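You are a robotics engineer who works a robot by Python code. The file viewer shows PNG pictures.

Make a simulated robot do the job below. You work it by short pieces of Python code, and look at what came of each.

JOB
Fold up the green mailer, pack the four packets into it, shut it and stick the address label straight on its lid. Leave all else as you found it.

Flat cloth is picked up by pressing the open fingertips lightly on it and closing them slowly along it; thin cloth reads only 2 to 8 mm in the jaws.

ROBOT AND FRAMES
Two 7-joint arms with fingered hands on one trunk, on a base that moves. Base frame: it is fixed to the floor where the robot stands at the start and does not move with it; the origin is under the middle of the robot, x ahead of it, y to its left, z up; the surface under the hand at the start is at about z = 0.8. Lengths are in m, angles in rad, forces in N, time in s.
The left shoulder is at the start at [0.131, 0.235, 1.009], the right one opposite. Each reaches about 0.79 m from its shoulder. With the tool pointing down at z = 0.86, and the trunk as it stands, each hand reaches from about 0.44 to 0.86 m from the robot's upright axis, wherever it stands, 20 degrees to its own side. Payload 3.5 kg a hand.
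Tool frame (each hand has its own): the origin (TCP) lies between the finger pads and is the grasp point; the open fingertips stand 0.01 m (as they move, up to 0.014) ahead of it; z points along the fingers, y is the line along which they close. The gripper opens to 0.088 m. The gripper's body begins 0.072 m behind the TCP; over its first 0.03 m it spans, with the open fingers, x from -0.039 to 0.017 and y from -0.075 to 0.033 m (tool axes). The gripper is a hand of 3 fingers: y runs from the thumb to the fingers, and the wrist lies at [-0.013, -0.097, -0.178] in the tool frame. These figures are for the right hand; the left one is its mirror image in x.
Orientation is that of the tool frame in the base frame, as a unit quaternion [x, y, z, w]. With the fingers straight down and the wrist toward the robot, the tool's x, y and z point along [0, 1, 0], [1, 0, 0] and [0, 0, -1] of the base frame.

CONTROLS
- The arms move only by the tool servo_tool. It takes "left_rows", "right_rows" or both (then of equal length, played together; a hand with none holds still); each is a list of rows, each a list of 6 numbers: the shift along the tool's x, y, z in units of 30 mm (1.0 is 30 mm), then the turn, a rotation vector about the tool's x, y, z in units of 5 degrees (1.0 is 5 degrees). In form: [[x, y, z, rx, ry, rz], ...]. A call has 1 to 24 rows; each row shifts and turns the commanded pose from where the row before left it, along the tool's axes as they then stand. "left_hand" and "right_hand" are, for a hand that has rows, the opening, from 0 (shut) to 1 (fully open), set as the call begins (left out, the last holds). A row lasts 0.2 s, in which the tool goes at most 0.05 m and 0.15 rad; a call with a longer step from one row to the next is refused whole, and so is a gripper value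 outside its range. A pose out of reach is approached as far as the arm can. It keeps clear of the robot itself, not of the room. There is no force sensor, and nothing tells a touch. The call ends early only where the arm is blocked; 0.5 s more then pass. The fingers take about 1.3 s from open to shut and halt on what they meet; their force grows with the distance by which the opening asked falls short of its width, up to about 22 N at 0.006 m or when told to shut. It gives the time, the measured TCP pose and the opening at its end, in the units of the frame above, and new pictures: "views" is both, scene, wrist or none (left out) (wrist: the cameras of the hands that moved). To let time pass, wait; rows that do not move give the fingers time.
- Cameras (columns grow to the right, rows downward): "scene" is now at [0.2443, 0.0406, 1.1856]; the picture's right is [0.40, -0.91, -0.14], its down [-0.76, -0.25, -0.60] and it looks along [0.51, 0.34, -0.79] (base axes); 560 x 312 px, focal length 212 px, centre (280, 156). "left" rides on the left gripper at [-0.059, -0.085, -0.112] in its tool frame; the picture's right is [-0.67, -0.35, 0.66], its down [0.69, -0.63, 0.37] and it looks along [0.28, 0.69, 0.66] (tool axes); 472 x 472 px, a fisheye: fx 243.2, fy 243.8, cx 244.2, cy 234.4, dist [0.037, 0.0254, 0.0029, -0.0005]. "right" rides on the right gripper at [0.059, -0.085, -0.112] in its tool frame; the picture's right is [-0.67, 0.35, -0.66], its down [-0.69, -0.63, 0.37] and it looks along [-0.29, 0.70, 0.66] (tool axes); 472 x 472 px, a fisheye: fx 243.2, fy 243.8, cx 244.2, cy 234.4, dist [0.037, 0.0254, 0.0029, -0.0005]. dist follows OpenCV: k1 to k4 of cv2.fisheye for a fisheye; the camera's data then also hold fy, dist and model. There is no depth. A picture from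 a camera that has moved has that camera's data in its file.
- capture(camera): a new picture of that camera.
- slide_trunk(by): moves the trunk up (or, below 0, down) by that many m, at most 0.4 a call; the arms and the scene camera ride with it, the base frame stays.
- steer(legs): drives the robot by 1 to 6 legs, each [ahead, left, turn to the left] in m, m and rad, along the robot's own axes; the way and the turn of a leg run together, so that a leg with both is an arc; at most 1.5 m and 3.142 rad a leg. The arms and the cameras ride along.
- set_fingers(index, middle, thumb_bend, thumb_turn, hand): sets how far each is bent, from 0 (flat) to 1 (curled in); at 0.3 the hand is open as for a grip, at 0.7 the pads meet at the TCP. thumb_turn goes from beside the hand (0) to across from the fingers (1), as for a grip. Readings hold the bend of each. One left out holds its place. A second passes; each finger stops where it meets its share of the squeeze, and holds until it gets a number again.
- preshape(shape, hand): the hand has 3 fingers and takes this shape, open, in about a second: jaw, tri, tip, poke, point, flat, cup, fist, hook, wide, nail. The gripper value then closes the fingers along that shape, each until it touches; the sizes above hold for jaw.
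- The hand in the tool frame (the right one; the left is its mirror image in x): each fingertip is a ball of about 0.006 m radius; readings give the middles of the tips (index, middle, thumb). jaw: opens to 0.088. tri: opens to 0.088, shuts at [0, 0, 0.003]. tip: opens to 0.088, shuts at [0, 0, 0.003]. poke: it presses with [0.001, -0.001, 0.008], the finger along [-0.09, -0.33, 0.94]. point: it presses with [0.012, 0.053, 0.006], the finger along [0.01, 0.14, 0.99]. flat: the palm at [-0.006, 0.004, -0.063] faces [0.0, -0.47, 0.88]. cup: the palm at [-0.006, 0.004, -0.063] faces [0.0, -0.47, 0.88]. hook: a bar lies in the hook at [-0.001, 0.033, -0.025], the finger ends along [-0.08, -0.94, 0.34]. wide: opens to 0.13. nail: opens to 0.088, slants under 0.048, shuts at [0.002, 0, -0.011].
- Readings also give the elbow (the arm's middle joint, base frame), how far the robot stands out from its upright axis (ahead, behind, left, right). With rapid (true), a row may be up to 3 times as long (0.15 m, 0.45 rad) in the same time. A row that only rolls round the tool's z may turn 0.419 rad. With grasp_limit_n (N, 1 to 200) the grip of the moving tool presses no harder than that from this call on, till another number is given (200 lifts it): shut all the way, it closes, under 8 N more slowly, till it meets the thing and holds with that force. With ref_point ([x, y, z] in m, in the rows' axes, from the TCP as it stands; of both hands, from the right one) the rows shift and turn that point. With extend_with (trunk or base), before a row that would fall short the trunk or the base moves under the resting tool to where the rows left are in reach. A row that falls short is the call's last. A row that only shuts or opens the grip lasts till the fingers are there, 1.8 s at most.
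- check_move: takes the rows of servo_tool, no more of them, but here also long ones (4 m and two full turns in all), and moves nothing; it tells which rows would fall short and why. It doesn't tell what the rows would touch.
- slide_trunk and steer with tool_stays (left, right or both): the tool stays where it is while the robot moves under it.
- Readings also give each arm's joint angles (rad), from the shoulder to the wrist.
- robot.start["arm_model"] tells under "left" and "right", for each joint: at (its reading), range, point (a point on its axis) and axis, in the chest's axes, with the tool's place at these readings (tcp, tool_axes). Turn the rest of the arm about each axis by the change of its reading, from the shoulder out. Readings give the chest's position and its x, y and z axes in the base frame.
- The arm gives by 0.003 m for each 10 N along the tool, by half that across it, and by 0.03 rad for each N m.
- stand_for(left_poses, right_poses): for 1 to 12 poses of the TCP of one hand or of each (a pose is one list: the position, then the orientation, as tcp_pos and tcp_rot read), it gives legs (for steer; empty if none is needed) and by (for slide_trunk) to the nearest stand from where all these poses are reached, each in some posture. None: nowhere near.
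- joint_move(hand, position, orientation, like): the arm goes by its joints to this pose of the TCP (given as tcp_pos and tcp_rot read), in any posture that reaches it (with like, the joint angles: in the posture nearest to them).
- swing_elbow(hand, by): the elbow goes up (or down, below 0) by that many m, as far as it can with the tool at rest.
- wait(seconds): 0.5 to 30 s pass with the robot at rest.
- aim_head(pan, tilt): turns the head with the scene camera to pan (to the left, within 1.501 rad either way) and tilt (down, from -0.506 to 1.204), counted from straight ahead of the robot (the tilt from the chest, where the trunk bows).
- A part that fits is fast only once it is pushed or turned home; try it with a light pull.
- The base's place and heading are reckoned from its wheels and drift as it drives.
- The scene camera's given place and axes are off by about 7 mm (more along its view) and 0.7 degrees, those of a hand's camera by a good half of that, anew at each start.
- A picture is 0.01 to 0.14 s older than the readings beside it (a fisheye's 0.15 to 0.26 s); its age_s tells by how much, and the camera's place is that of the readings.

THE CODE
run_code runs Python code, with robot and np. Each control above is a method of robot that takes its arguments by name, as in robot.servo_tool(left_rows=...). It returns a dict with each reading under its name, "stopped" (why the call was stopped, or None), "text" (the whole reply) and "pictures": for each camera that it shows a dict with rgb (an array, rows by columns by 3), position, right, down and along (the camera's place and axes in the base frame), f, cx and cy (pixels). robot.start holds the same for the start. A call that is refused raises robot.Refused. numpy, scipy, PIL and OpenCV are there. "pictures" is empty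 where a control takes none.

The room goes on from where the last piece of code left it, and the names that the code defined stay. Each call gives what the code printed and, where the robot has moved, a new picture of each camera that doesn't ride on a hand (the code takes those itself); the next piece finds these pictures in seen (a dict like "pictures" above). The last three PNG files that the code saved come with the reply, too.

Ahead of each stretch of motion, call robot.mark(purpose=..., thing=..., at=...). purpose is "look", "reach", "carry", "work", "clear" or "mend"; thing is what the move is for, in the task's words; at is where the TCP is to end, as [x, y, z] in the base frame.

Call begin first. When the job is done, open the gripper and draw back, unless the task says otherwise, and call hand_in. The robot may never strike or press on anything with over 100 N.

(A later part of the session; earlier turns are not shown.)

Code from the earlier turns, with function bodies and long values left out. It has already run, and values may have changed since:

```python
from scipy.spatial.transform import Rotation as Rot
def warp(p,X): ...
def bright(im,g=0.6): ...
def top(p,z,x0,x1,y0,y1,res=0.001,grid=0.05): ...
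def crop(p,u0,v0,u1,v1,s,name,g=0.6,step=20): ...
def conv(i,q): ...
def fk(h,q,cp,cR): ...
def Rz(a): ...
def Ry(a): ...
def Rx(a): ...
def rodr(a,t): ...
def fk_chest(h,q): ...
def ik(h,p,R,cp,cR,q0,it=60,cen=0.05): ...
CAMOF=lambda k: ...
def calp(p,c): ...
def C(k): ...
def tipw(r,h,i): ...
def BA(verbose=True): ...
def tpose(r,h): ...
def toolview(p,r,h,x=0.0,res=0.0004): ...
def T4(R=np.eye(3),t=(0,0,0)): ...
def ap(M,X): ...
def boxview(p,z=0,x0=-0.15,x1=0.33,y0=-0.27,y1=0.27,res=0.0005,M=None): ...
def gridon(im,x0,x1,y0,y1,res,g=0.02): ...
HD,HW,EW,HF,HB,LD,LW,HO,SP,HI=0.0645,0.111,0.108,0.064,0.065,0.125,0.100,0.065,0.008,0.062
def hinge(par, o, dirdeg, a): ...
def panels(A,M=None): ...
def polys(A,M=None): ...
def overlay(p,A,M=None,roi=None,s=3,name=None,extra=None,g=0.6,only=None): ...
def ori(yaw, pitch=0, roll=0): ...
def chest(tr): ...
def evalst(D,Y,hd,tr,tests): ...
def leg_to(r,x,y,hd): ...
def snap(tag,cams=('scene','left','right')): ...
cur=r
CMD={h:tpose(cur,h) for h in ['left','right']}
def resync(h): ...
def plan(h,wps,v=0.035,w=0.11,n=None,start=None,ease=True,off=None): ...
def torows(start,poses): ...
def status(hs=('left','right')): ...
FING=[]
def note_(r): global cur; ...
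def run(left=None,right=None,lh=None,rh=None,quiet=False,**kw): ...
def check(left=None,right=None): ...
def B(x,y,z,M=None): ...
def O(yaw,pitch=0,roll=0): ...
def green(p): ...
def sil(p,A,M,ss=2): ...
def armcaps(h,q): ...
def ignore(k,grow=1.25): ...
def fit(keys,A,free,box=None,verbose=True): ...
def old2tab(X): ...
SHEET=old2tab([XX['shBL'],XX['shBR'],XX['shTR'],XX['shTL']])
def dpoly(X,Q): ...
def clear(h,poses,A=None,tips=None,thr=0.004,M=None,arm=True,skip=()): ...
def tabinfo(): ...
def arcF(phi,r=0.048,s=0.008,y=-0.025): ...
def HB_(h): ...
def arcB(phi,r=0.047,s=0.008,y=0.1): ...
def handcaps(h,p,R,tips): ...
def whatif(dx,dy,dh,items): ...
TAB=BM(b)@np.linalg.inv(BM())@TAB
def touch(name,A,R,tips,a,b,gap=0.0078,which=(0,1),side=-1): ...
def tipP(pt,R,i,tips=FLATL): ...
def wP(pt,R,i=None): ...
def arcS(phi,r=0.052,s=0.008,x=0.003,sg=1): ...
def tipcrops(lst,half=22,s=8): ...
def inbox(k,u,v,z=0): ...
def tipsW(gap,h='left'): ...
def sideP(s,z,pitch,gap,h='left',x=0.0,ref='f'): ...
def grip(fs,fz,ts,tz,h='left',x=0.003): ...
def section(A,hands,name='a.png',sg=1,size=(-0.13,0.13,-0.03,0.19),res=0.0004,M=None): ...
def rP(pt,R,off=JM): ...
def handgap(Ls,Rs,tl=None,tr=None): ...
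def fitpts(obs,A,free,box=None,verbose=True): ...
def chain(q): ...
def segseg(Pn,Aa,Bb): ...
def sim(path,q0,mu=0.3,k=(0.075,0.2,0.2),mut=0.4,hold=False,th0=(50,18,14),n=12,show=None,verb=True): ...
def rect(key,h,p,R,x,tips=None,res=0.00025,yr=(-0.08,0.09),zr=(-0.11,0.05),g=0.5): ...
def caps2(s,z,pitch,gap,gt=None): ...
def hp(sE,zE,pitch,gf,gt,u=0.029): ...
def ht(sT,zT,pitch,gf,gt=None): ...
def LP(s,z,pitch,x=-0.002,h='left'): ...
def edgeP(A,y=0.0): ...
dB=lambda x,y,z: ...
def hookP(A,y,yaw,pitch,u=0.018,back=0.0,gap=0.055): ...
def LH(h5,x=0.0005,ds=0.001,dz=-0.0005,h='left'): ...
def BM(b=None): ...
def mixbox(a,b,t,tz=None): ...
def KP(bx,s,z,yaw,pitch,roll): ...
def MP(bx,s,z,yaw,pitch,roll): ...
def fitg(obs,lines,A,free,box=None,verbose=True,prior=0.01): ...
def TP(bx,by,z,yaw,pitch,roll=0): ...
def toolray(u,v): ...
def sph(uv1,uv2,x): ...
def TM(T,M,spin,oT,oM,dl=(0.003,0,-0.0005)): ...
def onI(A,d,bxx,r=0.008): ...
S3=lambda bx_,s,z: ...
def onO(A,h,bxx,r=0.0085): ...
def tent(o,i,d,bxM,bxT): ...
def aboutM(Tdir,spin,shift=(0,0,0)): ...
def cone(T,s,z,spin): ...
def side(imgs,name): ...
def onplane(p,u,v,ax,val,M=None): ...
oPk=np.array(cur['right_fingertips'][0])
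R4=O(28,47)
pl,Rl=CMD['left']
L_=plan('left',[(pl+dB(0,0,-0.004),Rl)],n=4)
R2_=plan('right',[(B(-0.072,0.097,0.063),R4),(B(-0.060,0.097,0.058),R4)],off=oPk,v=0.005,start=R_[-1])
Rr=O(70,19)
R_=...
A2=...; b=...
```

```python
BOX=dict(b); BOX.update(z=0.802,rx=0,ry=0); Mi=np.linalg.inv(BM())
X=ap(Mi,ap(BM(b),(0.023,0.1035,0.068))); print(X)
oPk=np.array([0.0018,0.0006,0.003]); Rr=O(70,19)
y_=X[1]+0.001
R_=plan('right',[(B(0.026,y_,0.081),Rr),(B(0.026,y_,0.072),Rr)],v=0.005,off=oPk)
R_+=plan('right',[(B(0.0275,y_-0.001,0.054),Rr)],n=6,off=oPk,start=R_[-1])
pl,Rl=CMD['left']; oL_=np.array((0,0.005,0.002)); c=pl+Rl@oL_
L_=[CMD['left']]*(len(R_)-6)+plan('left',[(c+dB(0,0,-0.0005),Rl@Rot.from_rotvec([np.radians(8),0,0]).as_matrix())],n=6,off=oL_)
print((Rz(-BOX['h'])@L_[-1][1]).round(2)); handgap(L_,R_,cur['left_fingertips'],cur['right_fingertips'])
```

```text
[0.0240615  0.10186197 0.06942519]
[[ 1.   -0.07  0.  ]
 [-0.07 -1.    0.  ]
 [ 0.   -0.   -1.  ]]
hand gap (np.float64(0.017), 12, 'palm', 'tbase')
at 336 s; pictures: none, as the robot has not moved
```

```python
robot.mark(purpose='work',thing='left inner wall of the green mailer',at=R_[-1][0].tolist())
run(left=L_,right=R_+R_[-1:])
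snap('130'); print(cur['right_fingertips'][0])
side([crop(C('r130'),50,185,270,365,4.5,None,g=0.45),crop(C('l130'),185,160,245,220,8,None,g=0.45,step=10)],'a.png')
for k in range(1): b,A2=fit(['s130','r130','l130'],A2,['x','y','z','h','rx','ry','B','oL'],box=b)
M=BM(b); Mi=np.linalg.inv(M)
for h in['left','right']: print([(ap(Mi,tipw(cur,h,i))*1000).round(1).tolist() for i in range(3)])
side([crop(C('r112'),152,302,202,347,9,None,g=0.4,step=10),crop(C('r130'),152,302,202,347,9,None,g=0.4,step=10)],'b.png')
```

```text
left tcp(box) [-31.4 112.5  10.6] err mm [-3.9 -0.   0.1] deg [ 0.2 -0.1 -0. ] w 0.0106 bend [0.63, 0.64, 0.72, 1.0] 
   tips(box) [[-36.0, 98.9, 7.3], [-23.1, 97.5, 9.0], [-30.1, 116.5, 9.2]]
right tcp(box) [25.6 98.2 72.2] err mm [-3.1 -1.6 15.6] deg [ 1.1 -0.5  0.1] w 0.0001 bend [0.71, 0.93, 1.0, 1.0] 
   tips(box) [[23.8, 98.9, 69.8], [27.6, 80.4, 107.8], [16.6, 85.5, 103.2]]
[0.0019, -0.0008, 0.0023]
{'x': 0.2975, 'y': 0.4266, 'z': 0.8012, 'h': -5.5, 'rx': 0.2, 'ry': 0.9, 'B': 86.5, 'oL': 89.1} sens [ 7.78  4.05  2.98 10.85  8.4   7.21  5.94  2.11]
[[-36.5, 101.0, 7.3], [-23.6, 99.7, 9.1], [-30.8, 118.6, 9.2]]
[[22.3, 101.8, 70.7], [25.7, 83.4, 108.8], [14.7, 88.4, 104.0]]
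at 339 s; pictures: scene, a.png, b.png
```

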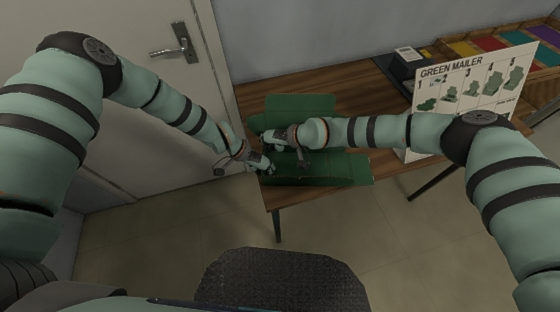

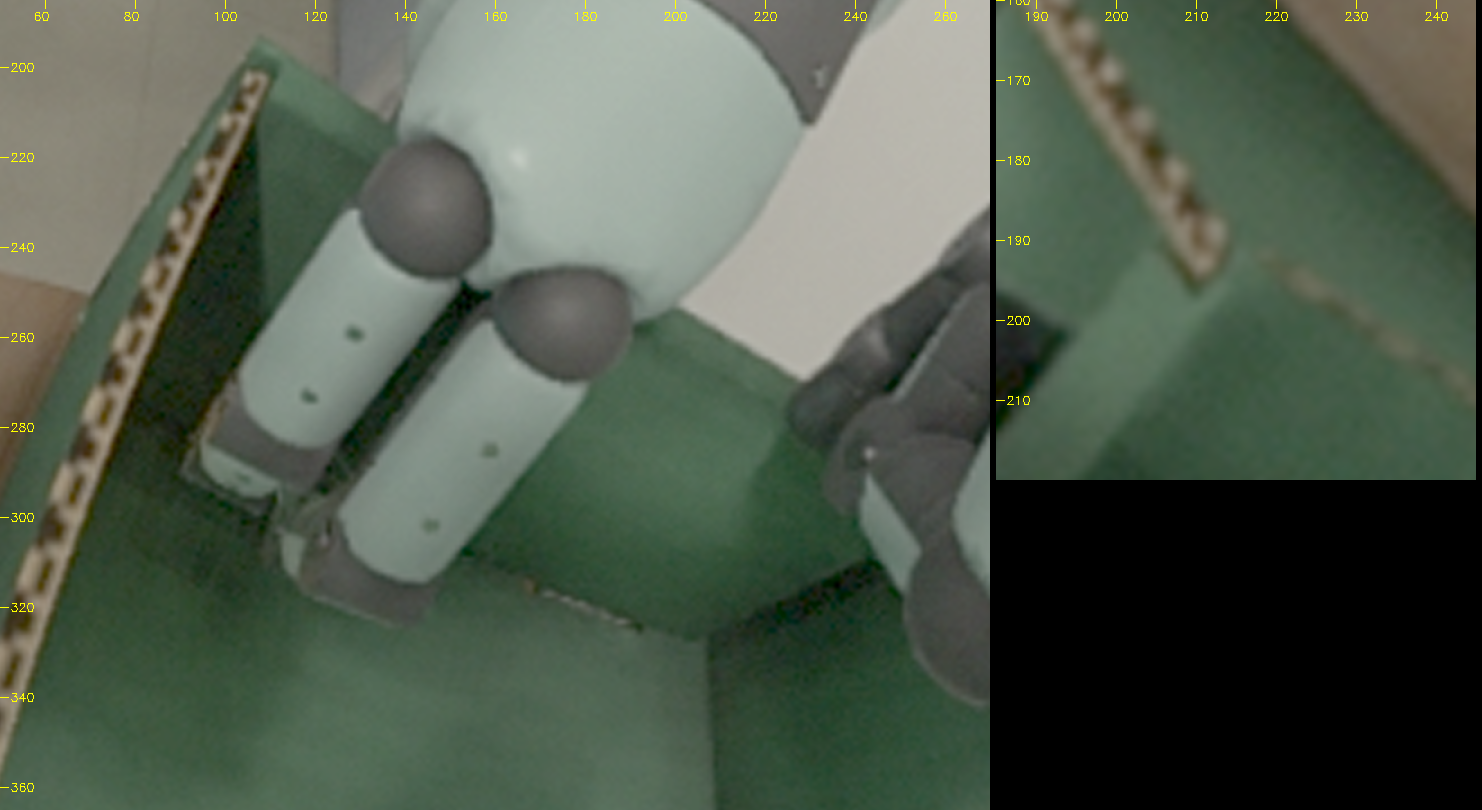

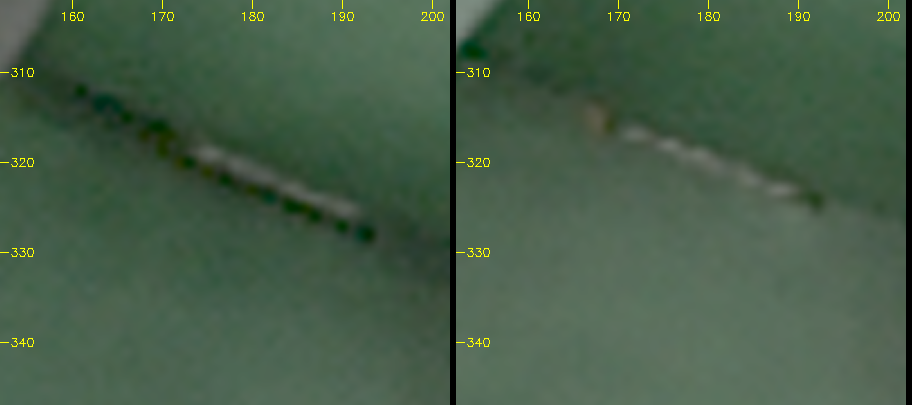

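```python
robot.mark(purpose='work',thing='left inner wall of the green mailer (check that the tabs hold)',at=B(0.026,0.101,0.082).tolist())
run(left=[CMD['left']]*2,lh=0.17,grasp_limit_n=200,quiet=True)
R_=plan('right',[(B(0.026,y_-0.001,0.070),Rr),(B(0.025,y_-0.004,0.084),Rr)],v=0.007,off=oPk)
run(right=R_); status(['left'])
snap('131')
side([crop(C('r131'),50,185,270,365,4.5,None,g=0.45),crop(C('l131'),185,160,245,220,8,None,g=0.45,step=10)],'a.png')
for k in range(2): b,A2=fit(['s131','r131','l131'],A2,['x','y','z','h','rx','ry','B','oL'],box=b)
```

```text
right tcp(box) [24.3 93.8 87.9] err mm [-1.8 -3.   1.3] deg [0.1 0.  0.1] w 0.0001 bend [0.72, 0.93, 1.0, 1.0] 
   tips(box) [[21.9, 92.9, 85.2], [26.7, 76.6, 123.7], [15.6, 81.6, 119.2]]
left tcp(box) [-29.8 113.4  11.1] err mm [-2.4  0.8  0.6] deg [-0.   0.2 -0.1] w 0.0208 bend [0.6, 0.6, 0.6, 1.0] 
   tips(box) [[-35.7, 97.0, 6.7], [-21.6, 96.0, 6.4], [-28.9, 130.8, 8.5]]
{'x': 0.299, 'y': 0.4281, 'z': 0.8, 'h': -5.3, 'rx': 1.1, 'ry': -1.5, 'B': 84.3, 'oL': 87.1} sens [7.4  4.28 2.39 9.62 8.08 8.39 5.95 2.56]
{'x': 0.2995, 'y': 0.4279, 'z': 0.7996, 'h': -5.3, 'rx': 1.1, 'ry': -2.1, 'B': 83.9, 'oL': 86.7} sens [7.76 4.49 2.4  9.77 8.08 9.17 5.93 2.54]
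at 343 s; pictures: scene, a.png
```

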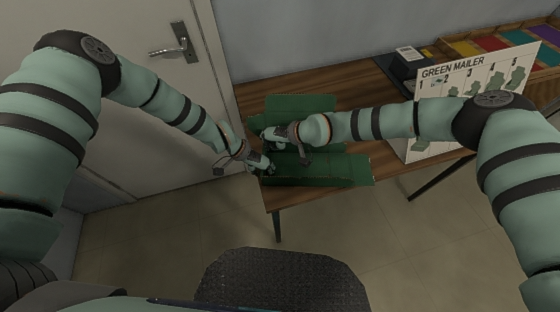

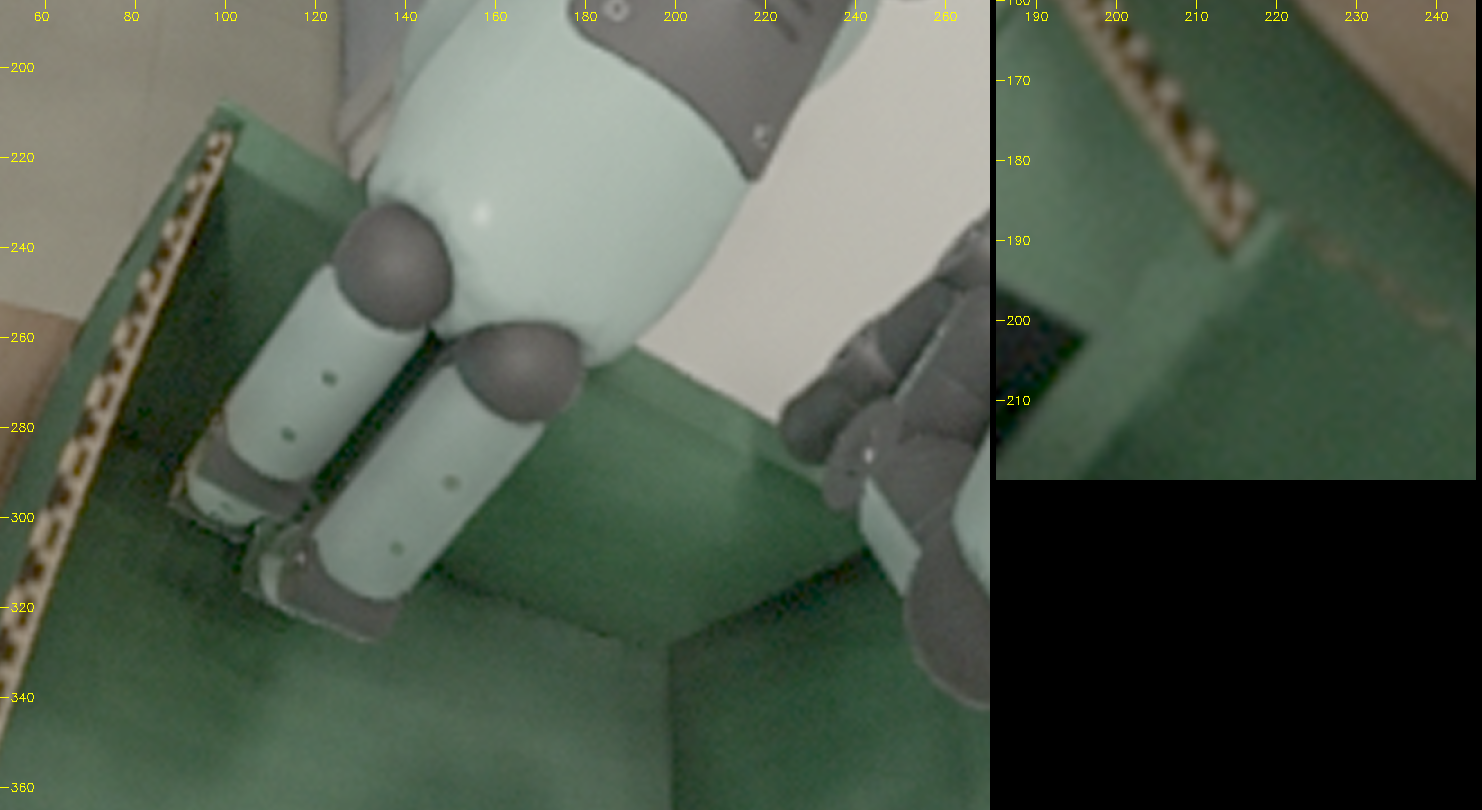

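```python
BOX=dict(b); BOX.update(z=0.802,rx=0,ry=0); tabinfo(); print()
print(robot.start['arm_model']['right'])
print([ (f[2],f[3]) for f in FING if f[0]=='right' and f[1] in('jaw',)][::25][:20])
```

```text
FL [ 81. -10.]; FR [  15. -222.]; ftopL [19.  6.]; ftopR [ -45. -200.]; lidL0 [263. -79.]; lidL1 [ 378. -114.]; wing [357. -48.]; rflap [ -21. -351.]; rout [  -4. -284.]; c [ 110. -135.]; 
{'at': [2.42426, 1.26135, -1.17164, 2.06542, 2.43142, -2.11272, 2.08759], 'range': [[-1.15192, 2.96706], [-0.40143, 2.56563], [-2.56563, 2.56563], [0.03491, 2.51327], [-2.86234, 2.86234], [-2.86234, 2.86234], [-3.00197, 3.00197]], 'point': [[0.036, -0.1736, 0.0002], [0.049, -0.2307, 0.0336], [0.0828, -0.29, 0.0928], [0.1674, -0.4067, 0.2492], [0.1797, -0.3245, 0.2971], [0.1796, -0.136, 0.3449], [0.2253, -0.136, 0.3144]], 'axis': [[-0.0009, -0.9555, 0.295], [0.7559, -0.1938, -0.6253], [0.374, -0.6562, 0.6554], [-0.9053, -0.1049, 0.4116], [-0.0004, 0.9692, 0.2462], [0.834, 0.4279, 0.3483], [0.8315, 0.0005, -0.5556]], 'slides': [False, False, False, False, False, False, False], 'tcp': [0.3297, -0.1232, 0.209], 'tool_axes': [[-0.0003, 1.0, 0.0005], [0.9441, 0.0001, 0.3297], [0.3297, 0.0006, -0.9441]]}
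[([0.29, 0.28, 0.18, 0.87], [[0.0051, 0.0512, 0.0021], [-0.0092, 0.0525, 0.0029], [0.0099, -0.0421, 0.0034]]), ([0.36, 0.36, 0.37, 0.98], [[0.0044, 0.0443, 0.0033], [-0.0089, 0.0442, 0.0029], [-0.0001, -0.0441, 0.0015]]), ([0.71, 0.71, 0.67, 1.0], [[0.0051, 0.002, 0.0033], [-0.0092, 0.002, 0.0035], [0.0, -0.0083, 0.0019]]), ([0.71, 0.71, 0.66, 1.0], [[0.0036, 0.0014, 0.0026], [-0.0112, 0.002, 0.0027], [-0.0011, -0.0079, 0.0004]]), ([0.71, 0.71, 0.67, 1.0], [[0.0054, 0.0016, 0.0042], [-0.009, 0.0017, 0.0027], [0.0006, -0.0084, 0.0016]])]
at 343 s; pictures: none, as the robot has not moved
```

```python
def jtips(g,h='right'):
    s=1 if h=='right' else -1
    return [[0.005*s,0.006+0.043*g,0.003],[-0.009*s,0.006+0.044*g,0.003],[0,-0.007-0.043*g,0.002]]
def oFg(g): return np.array([-0.002,0.006+0.0435*g,0.003])
sd=lambda a:np.sin(np.radians(a)); cd=lambda a:np.cos(np.radians(a))
def SR(bx_,s,z): return B(bx_,-HW+s,z)
def flappt(o,sg,ps,d,off):
    # (s,z) of a point d along the inner wall, off outside it; o outer angle, sg spine fold, ps total fold
    u=lambda a:np.array([-cd(a),sd(a)])
    p=np.array([0,-0.001])+HO*u(o)+SP*u(o+sg)+d*u(o+ps); return p+off*u(o+ps-90)
def earB(e,r,n,z=0.028): return B(0.0666-r*sd(e)+n*cd(e),-EW-r*cd(e)-n*sd(e),z)
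def earF(e,r,n,z=0.03): return B(-0.0637+r*sd(e)-n*cd(e),-EW-r*cd(e)-n*sd(e),z)
items=[('right',earB(0,.042,.014),O(90,40)),('right',earB(100,.042,.014),O(60,30)),('right',earB(168,.042,.018),O(25,30)),
 ('right',earF(0,.04,.012)-O(10,10)@oFg(.6),O(10,10)),('right',earF(130,.04,.012)-O(10,10)@oFg(.6),O(10,10))]
for cfg,d,pit,g in [((-4,0,0),.055,75,.2),((30,4,8),.052,60,.2),((90,10,22),.048,42,.5),((91,35,90),.045,34,.5),((91,50,135),.045,18,.5)]:
    s,z=flappt(*cfg,d,0.0075); items.append(('right',SR(-0.04,s,z)-O(90,pit)@oFg(g),O(90,pit)))
items+=[('right',SR(-0.035,0.001,0.02),O(90,11)),('left',B(0,0.01,0.008),O(-70,12)),('left',B(0.022,-0.102,0.072),O(-70,19))]
for dx,dy,dh in [(0,0,0),(-0.1,0,0),(-0.1,-0.1,0),(-0.1,-0.15,10),(-0.15,-0.1,0),(-0.1,-0.2,15),(-0.15,-0.15,10),(-0.05,-0.1,0),(-0.12,-0.05,0),(-0.12,-0.1,10)]: whatif(dx,dy,dh,items)
```

```text
(0, 0, 0)  X0.057(sh-0.03) 1.10(sh0.09) 0.76 0.29 0.45 X0.183(sh0.03) X0.007(sh0.03) 1.14(sh0.07) 1.12(sh0.08) 1.04(sh0.10) 1.07(sh0.10) 0.89 0.81
(-0.1, 0, 0)  X0.159(sh0.06) 0.75(sh0.09) 0.78 0.59 0.66 X0.240(sh0.09) X0.127(sh0.09) 0.63(sh0.07) 0.67(sh0.08) 0.81(sh0.10) 0.74(sh0.10) 0.45 0.46
(-0.1, -0.1, 0)  X0.143(sh0.05) 0.75(sh0.09) 0.78 0.67 0.66 X0.197(sh0.08) X0.083(sh0.07) 0.72(sh0.07) 0.66(sh0.08) 0.75(sh0.10) 0.68(sh0.10) 0.47 0.52
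(-0.1, -0.15, 10)  X0.103(sh0.01) 0.95(sh0.09) 0.79 0.60 0.68 X0.158(sh0.05) X0.028(sh0.04) 1.04(sh0.07) 0.96(sh0.08) 0.99(sh0.10) 0.97(sh0.10) 0.47 0.50
(-0.15, -0.1, 0)  X0.191(sh0.09) X0.021(sh0.11) 0.64 0.66 0.60 X0.231(sh0.11) X0.130(sh0.11) X0.030(sh0.09) X0.034(sh0.11) X0.024(sh0.12) X0.031(sh0.12) 0.48 0.24
(-0.1, -0.2, 15)  X0.086(sh-0.00) 0.96(sh0.09) 0.77 0.56 0.62 X0.130(sh0.04) 0.30(sh0.02) 1.06(sh0.07) 0.96(sh0.08) 1.01(sh0.10) 1.00(sh0.10) X0.006 0.16
(-0.15, -0.15, 10)  X0.151(sh0.06) 0.59(sh0.09) 0.79 0.71 0.65 X0.194(sh0.08) X0.082(sh0.07) 0.58(sh0.07) 0.42(sh0.08) 0.54(sh0.10) 0.41(sh0.10) X0.038 X0.048
(-0.05, -0.1, 0)  X0.095(sh0.00) 0.94(sh0.09) 0.82 0.51 0.70 X0.165(sh0.05) X0.026(sh0.04) 1.02(sh0.07) 0.94(sh0.08) 0.97(sh0.10) 0.96(sh0.10) 0.56 0.66
(-0.12, -0.05, 0)  X0.168(sh0.07) 0.55(sh0.09) 0.82 0.67 0.64 X0.200(sh0.10) X0.122(sh0.09) 0.40(sh0.07) 0.37(sh0.08) 0.57(sh0.10) 0.46(sh0.10) 0.45 0.48
(-0.12, -0.1, 10)  X0.124(sh0.03) 0.94(sh0.09) 0.78 0.58 0.70 X0.187(sh0.07) X0.062(sh0.06) 0.91(sh0.07) 0.87(sh0.08) 0.95(sh0.10) 0.89(sh0.10) 0.30 X0.020
at 343 s; pictures: none, as the robot has not moved
```

```python
def whatif2(dx,dy,dh,dz,items,pre=''):
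    x,y,hd=cur['robot x, y, heading']; Rb=Rz(np.degrees(hd)); c0=np.array([x,y,0]); cp_=np.array(cur['chest position']); cR_=np.array(cur['chest axes']).T
    cp2=c0+Rb@[dx,dy,0]+Rz(dh)@(cp_-c0)+[0,0,dz]; cR2=Rz(dh)@cR_; s=''
    for h,p,R in items:
        q,e,m,pp=ik(h,p,R,cp2,cR2,cur[h+'_joint angles'],it=30,cen=0.02)
        X=np.concatenate([np.linspace(pp[i],pp[i+1],8) for i in range(2,6)]); d=dpoly(X,ap(TAB,SHEET)).min()-0.055
        s+=' %s'%('%.2f'%m if e<0.002 else 'X%.3f'%e)+('(s%.0f)'%(d*100) if d<0.10 else '')
    print(pre,(dx,dy,dh,dz),s)
def mkitems():
    it=[('right',earB(0,.042,.014),O(90,38)),('right',earB(0,.05,.012),O(55,28)),('right',earB(168,.042,.018),O(25,30)),
     ('right',earF(0,.04,.012)-O(10,10)@oFg(.6),O(10,10))]
    for cfg,d,yaw,pit,g in [((-4,0,0),.055,90,70,.2),((-4,0,0),.055,60,65,.2),((30,4,8),.052,90,55,.2),((90,10,22),.048,90,42,.5),((91,50,135),.045,90,18,.5)]:
        s,z=flappt(*cfg,d,0.0075); it.append(('right',SR(-0.04,s,z)-O(yaw,pit)@oFg(g),O(yaw,pit)))
    return it+[('right',SR(-0.035,0.001,0.02),O(90,11)),('left',B(0,0.01,0.008),O(-70,12)),('left',B(0.022,-0.102,0.072),O(-70,19))]
B0=dict(BOX)
for dx,dy,dh,dz in [(0,0,0,0),(0,0,0,-0.12),(0,-0.1,0,-0.12),(0,-0.1,10,-0.12)]: whatif2(dx,dy,dh,dz,mkitems(),'asis')
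for h_,u_,v_ in [(-25,0.14,0.15),(-35,0.15,0.15)]:
    c=ap(TAB,(u_,-v_,0)); BOX.update(x=c[0],y=c[1],h=h_); tabinfo(); print()
    for dx,dy,dh,dz in [(0,0,0,0),(0,0,0,-0.1),(0,0,-10,-0.1),(0.03,0.05,-15,-0.1),(0,-0.05,0,-0.1)]: whatif2(dx,dy,dh,dz,mkitems(),str(h_))
BOX=B0
```

```text
asis (0, 0, 0, 0)  X0.052(s-3) 1.13(s4) 0.76 0.29 X0.161(s3) X0.019(s8) 0.43(s3) 1.14(s7) 1.04 1.07(s10) 0.89 0.81
asis (0, 0, 0, -0.12)  0.62(s-4) 0.99(s4) 0.49 X0.028 X0.054(s2) 1.15(s8) 1.06(s3) 0.85(s7) 0.76 0.79(s10) 0.70 0.91
asis (0, -0.1, 0, -0.12)  0.75(s-4) 0.87(s4) 0.62 0.08 0.68(s2) 0.99(s8) 1.14(s3) 0.80(s7) 0.79 0.82(s10) 0.59 0.72
asis (0, -0.1, 10, -0.12)  1.09(s-4) 0.73(s4) 0.46 X0.046 0.94(s2) X0.208(s8) 0.97(s3) 0.63(s7) 0.61 0.63(s10) 0.46 0.61
FL [155. -23.]; FR [  22. -200.]; ftopL [103.  13.]; ftopR [ -27. -159.]; lidL0 [ 304. -148.]; lidL1 [ 400. -220.]; wing [ 402. -151.]; rflap [ -55. -310.]; rout [ -17. -252.]; c [ 140. -150.]; 
-25 (0, 0, 0, 0)  0.76(s-0) 0.29(s8) 0.67 0.30 X0.033(s9) X0.222 1.23 0.81 0.83 0.85 0.43 0.51
-25 (0, 0, 0, -0.1)  1.19(s-0) 0.71(s8) 0.52 0.03 1.05(s10) X0.153 0.87 0.57 0.59 0.62 0.38 0.49
-25 (0, 0, -10, -0.1)  0.91(s-0) 0.81(s8) 0.68 0.15 0.85(s10) X0.173 1.02 0.73 0.76 0.80 0.40 0.53
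-25 (0.03, 0.05, -15, -0.1)  0.85(s-0) 0.84(s8) 0.60 0.07 0.68(s10) 0.97 1.11 0.75 0.74 0.77 0.54 0.73
-25 (0, -0.05, 0, -0.1)  1.22(s-0) 0.68(s8) 0.59 0.09 1.08(s10) X0.098 0.78 0.54 0.60 0.57 0.38 0.48
FL [187. -27.]; FR [  25. -179.]; ftopL [142.  17.]; ftopR [ -16. -130.]; lidL0 [ 312. -177.]; lidL1 [ 394. -264.]; wing [ 408. -196.]; rflap [ -70. -273.]; rout [ -22. -223.]; c [ 150. -150.]; 
-35 (0, 0, 0, 0)  1.12(s4) 0.65 0.60 0.30 0.71 X0.124 0.97 X0.070 0.72 0.59 0.45 0.49
-35 (0, 0, 0, -0.1)  1.02(s4) 0.54 0.53 X0.031 1.05 X0.046 0.62 X0.069 0.48 0.44 0.40 0.47
-35 (0, 0, -10, -0.1)  1.17(s4) 0.70 0.64 0.02 1.01 X0.058 0.74 0.55 0.65 0.53 0.38 0.46
-35 (0.03, 0.05, -15, -0.1)  1.18(s4) 0.70 0.58 0.11 1.08 X0.114 0.81 0.56 0.61 0.62 0.39 0.53
-35 (0, -0.05, 0, -0.1)  0.96(s4) 0.52 0.53 X0.138 0.95 0.04 X0.123 0.38 0.50 0.42 0.40 0.46
at 343 s; pictures: none, as the robot has not moved
```

```python
L_=plan('left',[(B(-0.022,0.1125,0.026),O(-90,8))],n=5)
R_=plan('right',[(B(0.01,0.05,0.115),O(68,20)),(B(-0.02,-0.08,0.135),O(55,22)),(B(-0.03,-0.17,0.135),O(50,25))],off=oPk)
A2.update(B=86.5,oL=89,sL=90,iL=90,F=91.5,eFL=88,eBL=88)
clear('right',R_,A2)
robot.mark(purpose='reach',thing='finished left wall of the green mailer',at=L_[-1][0].tolist())
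run(left=L_,right=R_,lh=0.32)
snap('132')
for k in range(2): b,A2=fit(['s132','r132','l132'],A2,['x','y','z','h','rx','ry','B','lid'],box=b)
side([overlay(C('r132'),A2,M=BM(b),roi=(40,160,340,400),s=3,g=0.45),crop(C('l132'),130,120,330,380,2.7,None,g=0.45)],'a.png')
```

```text
right n 10 joint margin 0.49 ikerr 0.0000 {}
left tcp(box) [-26.2 111.9  25.9] err mm [-4.2 -0.6 -0.1] deg [ 0.1 -0.  -0.2] w 0.0418 bend [0.51, 0.51, 0.51, 1.0] 
   tips(box) [[-31.0, 84.5, 27.0], [-15.4, 84.8, 26.6], [-26.5, 138.6, 19.3]]
right tcp(box) [ -32.5 -174.9  140.3] err mm [-2.7 -2.4  2.8] deg [ 0.2 -0.2  0.2] w 0.0001 bend [0.72, 0.93, 1.0, 1.0] 
   tips(box) [[-34.9, -174.7, 137.5], [-38.6, -194.8, 174.3], [-47.0, -185.9, 169.9]]
{'x': 0.2992, 'y': 0.429, 'z': 0.8, 'h': -5.6, 'rx': 1.1, 'ry': 0.5, 'B': 86.0, 'lid': 0.1} sens [ 6.23  4.13  4.21 12.22  9.16  8.29  6.98  5.11]
{'x': 0.2992, 'y': 0.4291, 'z': 0.8001, 'h': -5.6, 'rx': 1.1, 'ry': 0.6, 'B': 86.2, 'lid': -0.2} sens [ 6.29  4.09  4.17 12.17  9.15  8.42  7.01  4.98]
at 346 s; pictures: scene, a.png
```

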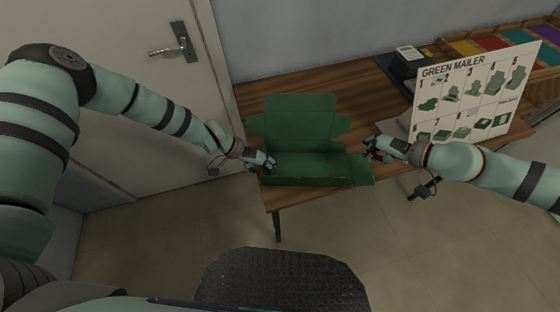

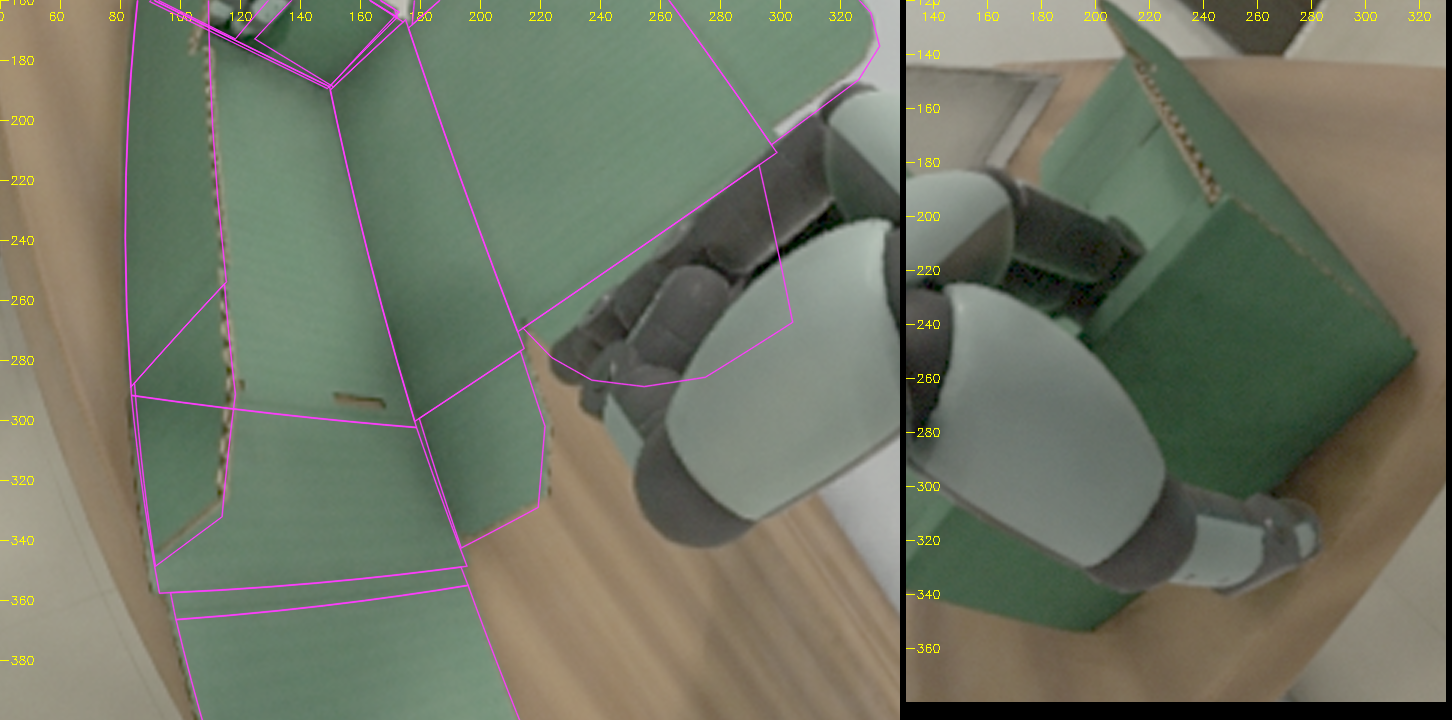

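```python
BOX=dict(b); BOX.update(z=0.802,rx=0,ry=0)
def armsheet(h):
    cs=armcaps(h,np.array(cur[h+'_joint angles']))+handcaps(h,*tpose(cur,h),cur[h+'_fingertips'])
    return min((round(float((dpoly(np.linspace(a,b_,8),ap(TAB,SHEET))-r_).min()),3),n) for a,b_,r_,n in cs)
print(armsheet('right'),cur['right_elbow'],cur['right_joint angles'])
c=ap(TAB,(0.13,-0.14,0)); BN=dict(BOX,x=c[0],y=c[1],h=-20)
Mo,Mn=BM(),BM(BN); pl,Rl=CMD['left']; pl=B(-0.022,0.1115,0.026)
D=Mn@np.linalg.inv(Mo)
L_=plan('left',[(pl+[0,0,0.001],Rl),(ap(D,pl)+[0,0,0.001],D[:3,:3]@Rl),(ap(D,pl)-[0,0,0.001],D[:3,:3]@Rl)],v=0.015,w=0.05)
clear('left',L_,None); print(len(L_),(L_[-1][0]-pl).round(3))
robot.mark(purpose='carry',thing='green mailer',at=L_[-1][0].tolist())
run(left=[(pl,Rl)]*3,lh=0.0,quiet=True)
run(left=L_)
snap('133')
b=dict(BN)
for k in range(2): b,A2=fit(['s133','r133','l133'],A2,['x','y','z','h','rx','ry'],box=b)
BOX=dict(b); BOX.update(z=0.802,rx=0,ry=0); tabinfo()
side([overlay(C('r133'),A2,M=BM(b),roi=(0,60,340,472),s=2,g=0.45),overlay(C('s133'),A2,M=BM(b),roi=(220,60,420,230),s=4)],'a.png')
```

```text
(0.179, 'wr') [-0.0738, -0.0153, 1.1833] [0.737, 1.368, -1.147, 2.032, -1.253, 0.126, 2.384]
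left n 7 joint margin 0.31 ikerr 0.0000 {}
7 [ 0.05  -0.002 -0.001]
left tcp(box) [ 23.7 113.8  26.2] err mm [-4.  -0.3  1.2] deg [ 0.1 -0.2 -0. ] w 0.0042 bend [0.7, 0.69, 0.67, 1.0] 
   tips(box) [[17.8, 107.2, 24.8], [31.9, 104.3, 24.0], [25.7, 122.5, 22.7]]
{'x': 0.3265, 'y': 0.4303, 'z': 0.8002, 'h': -18.2, 'rx': 1.1, 'ry': 0.4} sens [ 6.27  4.9   4.37 12.47 10.22  8.55]
{'x': 0.3265, 'y': 0.4303, 'z': 0.8002, 'h': -18.2, 'rx': 1.1, 'ry': 0.4} sens [ 6.35  4.82  4.26 12.57 10.28  8.53]
FL [136. -10.]; FR [  25. -202.]; ftopL [80. 19.]; ftopR [ -28. -168.]; lidL0 [ 299. -117.]; lidL1 [ 403. -177.]; wing [ 397. -108.]; rflap [ -38. -320.]; rout [  -7. -259.]; c [ 136. -139.];
at 350 s; pictures: scene, a.png
```

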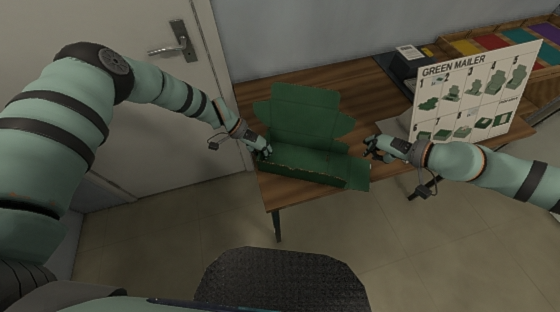

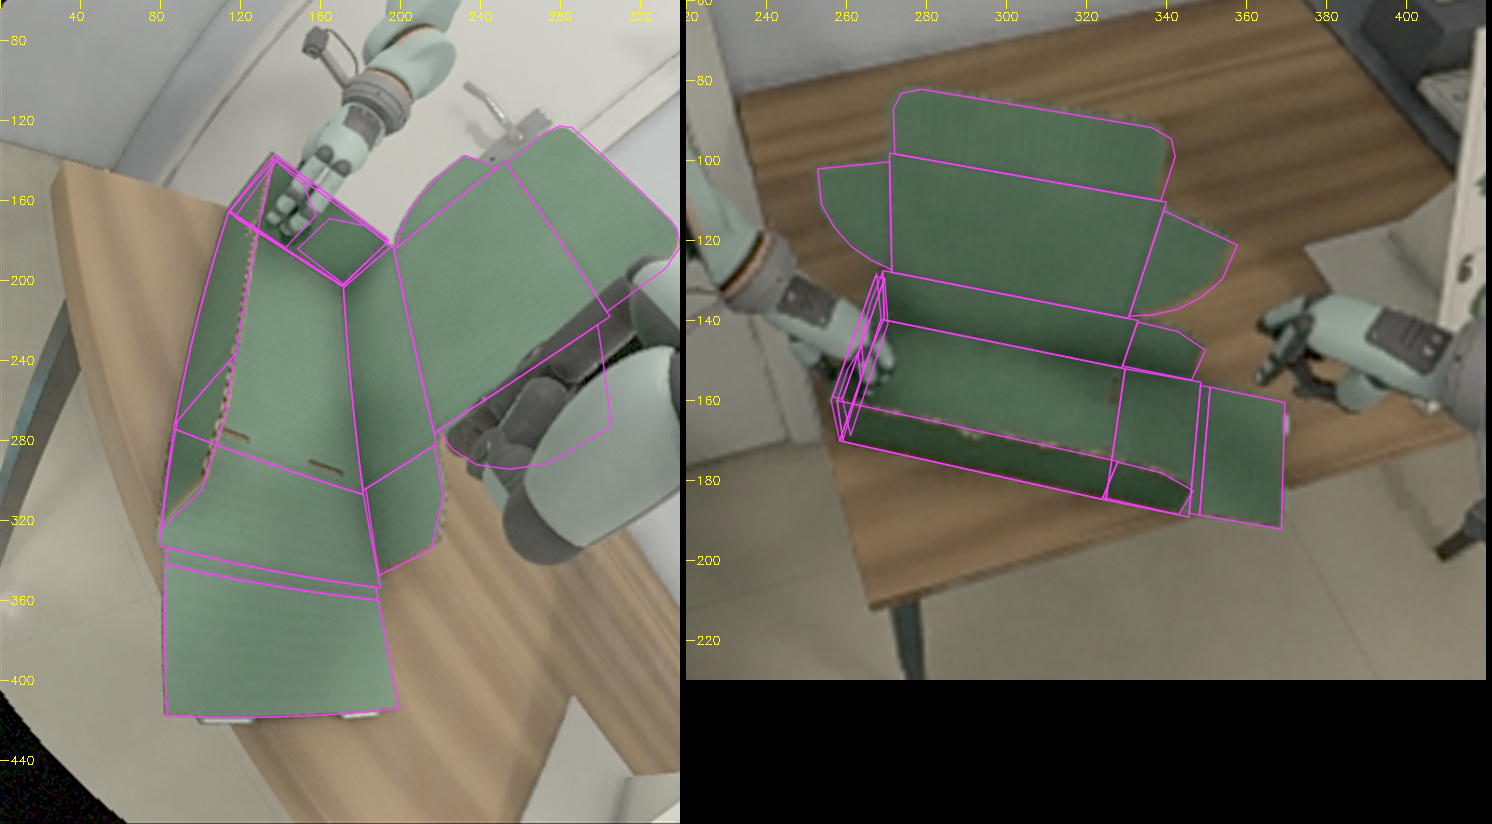

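```python
ext=[ap(TAB,(0,-v,0)) for v in np.arange(0.1,0.45,0.02)]
overlay(C('r133'),None,roi=(40,300,240,472),s=5,g=0.45,extra=ext,name='a.png')
for dz in (0,-0.06,-0.12):
    it=[('right',earB(0,.05,.012),O(70,32)),('right',earB(0,.05,.012),O(55,28)),('right',earB(168,.042,.018),O(25,30)),
     ('right',earF(0,.04,.012)-O(20,12)@oFg(.6),O(20,12))]
    for cfg,d,yaw,pit,g in [((-4,0,0),.055,90,65,.2),((-4,0,0),.055,75,65,.2),((-4,0,0),.055,60,65,.2),((30,4,8),.052,85,55,.2),((90,10,22),.048,90,42,.5),((91,50,135),.045,90,18,.5)]:
        s,z=flappt(*cfg,d,0.0075); it.append(('right',SR(-0.045,s,z)-O(yaw,pit)@oFg(g),O(yaw,pit)))
    it+=[('right',SR(-0.035,0.001,0.02),O(90,11)),('left',B(0,0.01,0.008),O(-70,12)),('left',B(0.022,-0.102,0.072),O(-70,19))]
    whatif2(0,0,0,dz,it)
```

```text
(0, 0, 0, 0)  1.12(s3) 1.05(s6) 0.81 0.27 X0.040(s6) 0.55 0.87 1.20(s9) 0.89 0.87 0.92 0.51 0.61
 (0, 0, 0, -0.06)  1.14(s3) 0.81(s6) 0.62 0.10 0.72(s6) 1.04 0.93 1.05(s9) 0.73 0.72 0.77 0.48 0.59
 (0, 0, 0, -0.12)  0.99(s3) 0.73(s6) 0.48 X0.048 1.09(s6) 1.14 0.94 0.87(s9) 0.62 0.60 0.65 0.44 0.56
at 350 s; pictures: a.png
```

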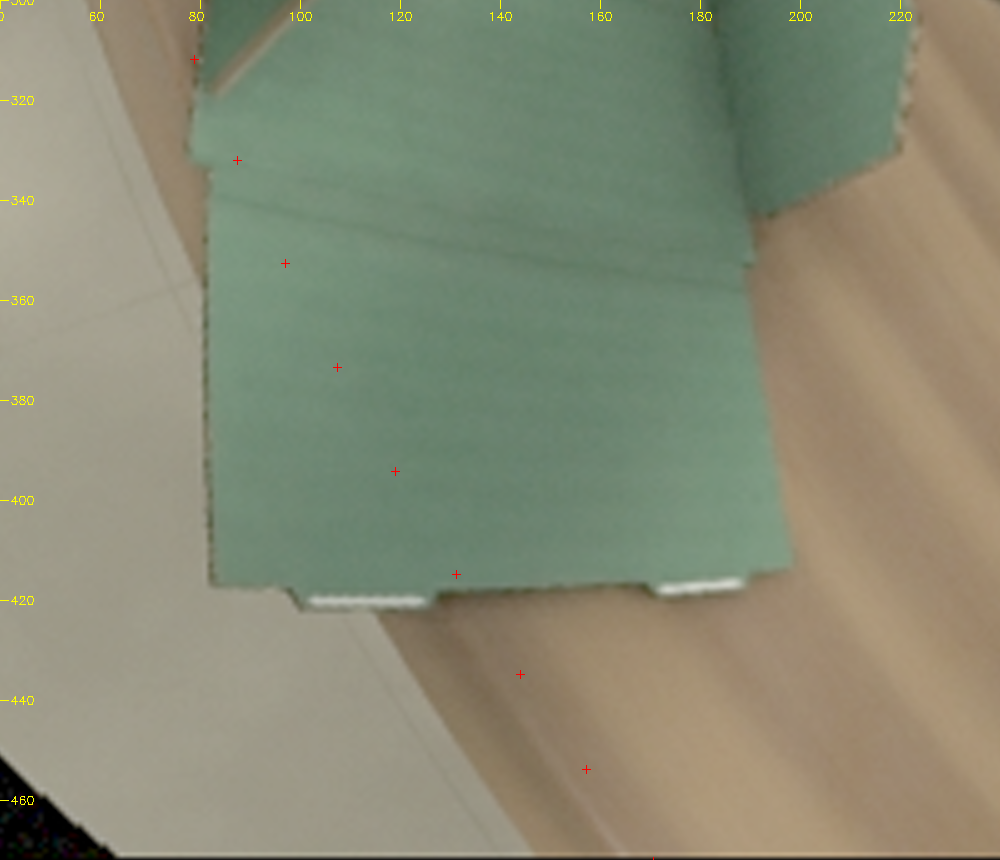

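```python
def hdist(h,p,R,tips,Q):
    cs=handcaps(h,p,R,tips); X=np.concatenate([np.linspace(a,b_,10) for a,b_,_,_ in cs]); rr=np.repeat([c[2] for c in cs],10); d=dpoly(X,Q)-rr
    return d.min(),cs[d.argmin()//10][3],X[d.argmin()]
A=dict(A2); A.update(oR=2,sR=0,iR=0,B=86.5,lid=0)
def touchB(e,r,R,z,gap=0.0013,tips=jtips(0)):
    Q=polys(dict(A,eBR=e),BM())['eBR']
    for n in np.arange(0.05,0,-0.0005):
        p=earB(e,r,n,z); d,nm,X=hdist('right',p,R,tips,Q)
        if d<gap: return p,n,nm,X
    return p,n,nm,X
WB=[]
for e,r,R,z in [(0,.047,O(68,30),.027),(30,.046,O(66,30),.027),(60,.044,O(62,30),.027),(90,.043,O(55,30),.027),(120,.043,O(45,32),.028),(150,.043,O(32,34),.029),(174,.043,O(22,36),.030)]:
    p,n,nm,X=touchB(e,r,R,z); WB.append((p,R)); print(e,round(n,4),nm,(ap(np.linalg.inv(BM()),X)*1000).round())
    clear('right',[(p,R)],dict(A,eBR=e),tips=jtips(0),skip=['eBR'],thr=0.008,arm=False)
p0=earB(0,.047,0.026,.027)
RB0=plan('right',[(B(0.07,-0.225,0.085),O(65,30)),(earB(0,.062,0.027,.045),O(68,30)),(earB(0,.048,0.024,.028),O(68,30))])
RB1=plan('right',WB,v=0.016,w=0.09,start=RB0[-1])
clear('right',RB0,A,tips=jtips(0),thr=0.008); clear('right',RB0+RB1,None,tips=jtips(0)); check(right=RB0+RB1)
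```

```text
0 0.015 tip2 [  73. -172.   32.]
right n 1 joint margin 9.00 ikerr 0.0000 {'wR/f0': (np.float64(7.1), 0), 'wR/palm': (np.float64(4.1), 0)}
30 0.0145 tip0 [  52. -150.   54.]
right n 1 joint margin 9.00 ikerr 0.0000 {}
60 0.015 tip0 [  35. -135.   27.]
right n 1 joint margin 9.00 ikerr 0.0000 {}
90 0.0155 tip0 [  23. -115.   27.]
right n 1 joint margin 9.00 ikerr 0.0000 {}
120 0.015 tip0 [ 23. -91.  29.]
right n 1 joint margin 9.00 ikerr 0.0000 {}
150 0.015 f1 [ 45. -82.  66.]
right n 1 joint margin 9.00 ikerr 0.0000 {'eFR/wrist': (np.float64(5.1), 0)}
174 0.0165 tip1 [ 55. -73.  31.]
right n 1 joint margin 9.00 ikerr 0.0000 {'F/wrist': (np.float64(0.7), 0), 'B/f1': (np.float64(4.7), 0), 'B/tip1': (np.float64(5.0), 0), 'lid/f1': (np.float64(4.5), 0), 'lid/tip1': (np.float64(6.3), 0), 'eFR/wrist': (np.float64(-0.8), 0)}
right n 8 joint margin 0.57 ikerr 0.0000 {'sheet/wr': (np.float64(32.7), 5), 'sheet/wrist': (np.float64(40.9), 5), 'sheet/fore': (np.float64(42.4), 7), 'wR/palm': (np.float64(6.9), 7)}
right n 22 joint margin 0.57 ikerr 0.0000 {'sheet/wr': (np.float64(32.7), 5), 'sheet/wrist': (np.float64(40.9), 5), 'sheet/fore': (np.float64(42.4), 7)}
right every row is in reach
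right fingertips at the last pose, as now bent (base frame): [[0.347, 0.353, 0.83], [0.322, 0.341, 0.863], [0.324, 0.355, 0.859]]
at 350 s; pictures: scene
```

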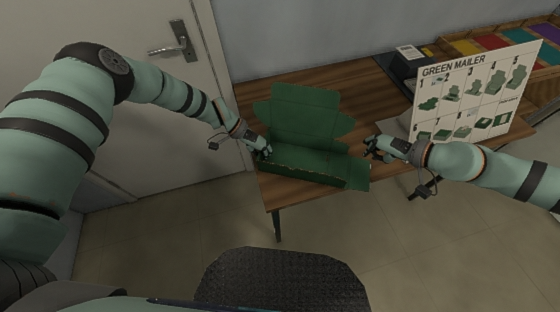

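```python
robot.mark(purpose='reach',thing='floor of the green mailer (to hold it) and its back right ear',at=B(0,0.012,0.004).tolist())
note_(robot.preshape(shape='jaw',hand='right'))
run(left=[CMD['left']],lh=0.3,quiet=True)
RLp=O(-65,12)
L_=plan('left',[(B(-0.022,0.111,0.075),O(-88,8)),(B(-0.015,0.09,0.105),O(-80,10)),(B(-0.005,0.03,0.10),RLp)])
RB0=plan('right',[(B(0.045,-0.225,0.10),O(60,28))],n=len(L_))
clear('left',L_,A,tips=jtips(0.45,'left')); clear('right',RB0,A,tips=jtips(0.5))
run(left=L_,right=RB0,rh=0.0,quiet=True)
note_(robot.preshape(shape='poke',hand='left'))
snap('134')
b,A2=fit(['s134','r134','l134'],A,['x','y','z','h','rx','ry','B','lid'],box=b)
BOX=dict(b); BOX.update(z=0.802,rx=0,ry=0); status(); print(armsheet('right'))
```

```text
left n 7 joint margin 0.27 ikerr 0.0000 {}
right n 7 joint margin 0.52 ikerr 0.0000 {}
{'x': 0.3247, 'y': 0.4303, 'z': 0.7991, 'h': -19.9, 'rx': 0.1, 'ry': 0.2, 'B': 86.1, 'lid': -1.0} sens [ 7.62  8.86  6.24 16.7  15.77 12.8  10.71  7.54]
left tcp(box) [-7.  30.1 99.8] err mm [-2.8 -0.4 -0.2] deg [ 0.2 -0.  -0.3] w 0.0 bend [0.7, 0.89, 1.0, 0.94] 
   tips(box) [[-6.5, 26.0, 98.2], [-4.6, 42.5, 133.6], [-17.9, 30.5, 132.3]]
right tcp(box) [  51.3 -226.2  100.2] err mm [-2.  -3.3  0.2] deg [ 0.2 -0.2  0.3] w 0.0276 bend [0.32, 0.71, 0.64, 1.0] 
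   tips(box) [[67.4, -185.7, 119.2], [60.6, -227.0, 99.0], [46.1, -235.5, 90.6]]
(0.109, 'palm')
at 357 s; pictures: scene
```

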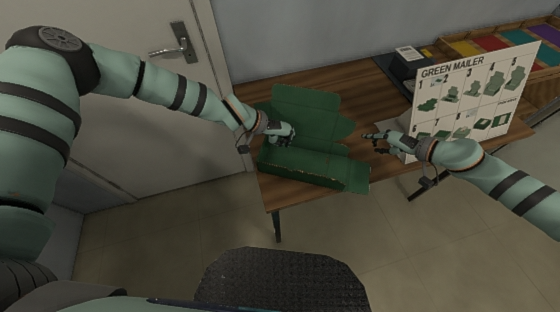

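```python
oPl=np.array(cur['left_fingertips'][0]); print(oPl)
A=dict(A2); A.update(oR=2,sR=0,iR=0)
RLp=O(-65,14)
L_=plan('left',[(B(0.001,0.016,0.03),RLp),(B(0.002,0.015,0.009),RLp)],off=oPl,v=0.025)
L_+=plan('left',[(B(0.002,0.015,-0.003),RLp)],off=oPl,n=2,start=L_[-1])
RB0=plan('right',[(B(0.072,-0.228,0.07),O(62,30))],n=len(L_))
clear('left',L_,A,skip=['base','table']); clear('right',RB0,A)
robot.mark(purpose='reach',thing='floor of the green mailer (to hold it) and its back right ear',at=B(0.002,0.015,0.004).tolist())
run(left=L_,right=RB0,rh=0.06)
snap('135')
b,A2=fit(['s135','r135','l135'],A,['x','y','z','h','B','lid'],box=b)
side([overlay(C('r135'),A2,M=BM(b),roi=(0,60,400,472),s=2,g=0.45),overlay(C('l135'),A2,M=BM(b),roi=(0,60,400,472),s=2,g=0.45)],'a.png')
```

```text
[-0.0013  0.0035  0.0024]
left n 8 joint margin 0.54 ikerr 0.0000 {'oL/wr': (np.float64(3.0), 7), 'sL/wr': (np.float64(2.9), 7), 'iL/wr': (np.float64(3.1), 7)}
right n 8 joint margin 0.86 ikerr 0.0000 {}
left tcp(box) [-2.1 18.6  8. ] err mm [-3.6 -0.6  9.5] deg [-0.2 -0.2 -0.2] w 0.0 bend [0.71, 0.93, 1.0, 1.0] 
   tips(box) [[-4.3, 19.1, 5.7], [-0.4, 33.8, 45.6], [-12.0, 26.3, 39.4]]
right tcp(box) [  70.  -231.1   71.8] err mm [-2.  -3.1  1.8] deg [ 0.  -0.3  0.1] w 0.0061 bend [0.68, 0.68, 0.67, 1.0] 
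   tips(box) [[69.3, -221.2, 73.6], [82.0, -228.2, 73.1], [66.2, -237.3, 65.2]]
{'x': 0.3237, 'y': 0.431, 'z': 0.7999, 'h': -19.5, 'B': 87.7, 'lid': -3.0} sens [10.83  7.12  7.16 17.87 10.47  7.37]
at 360 s; pictures: scene, a.png
```

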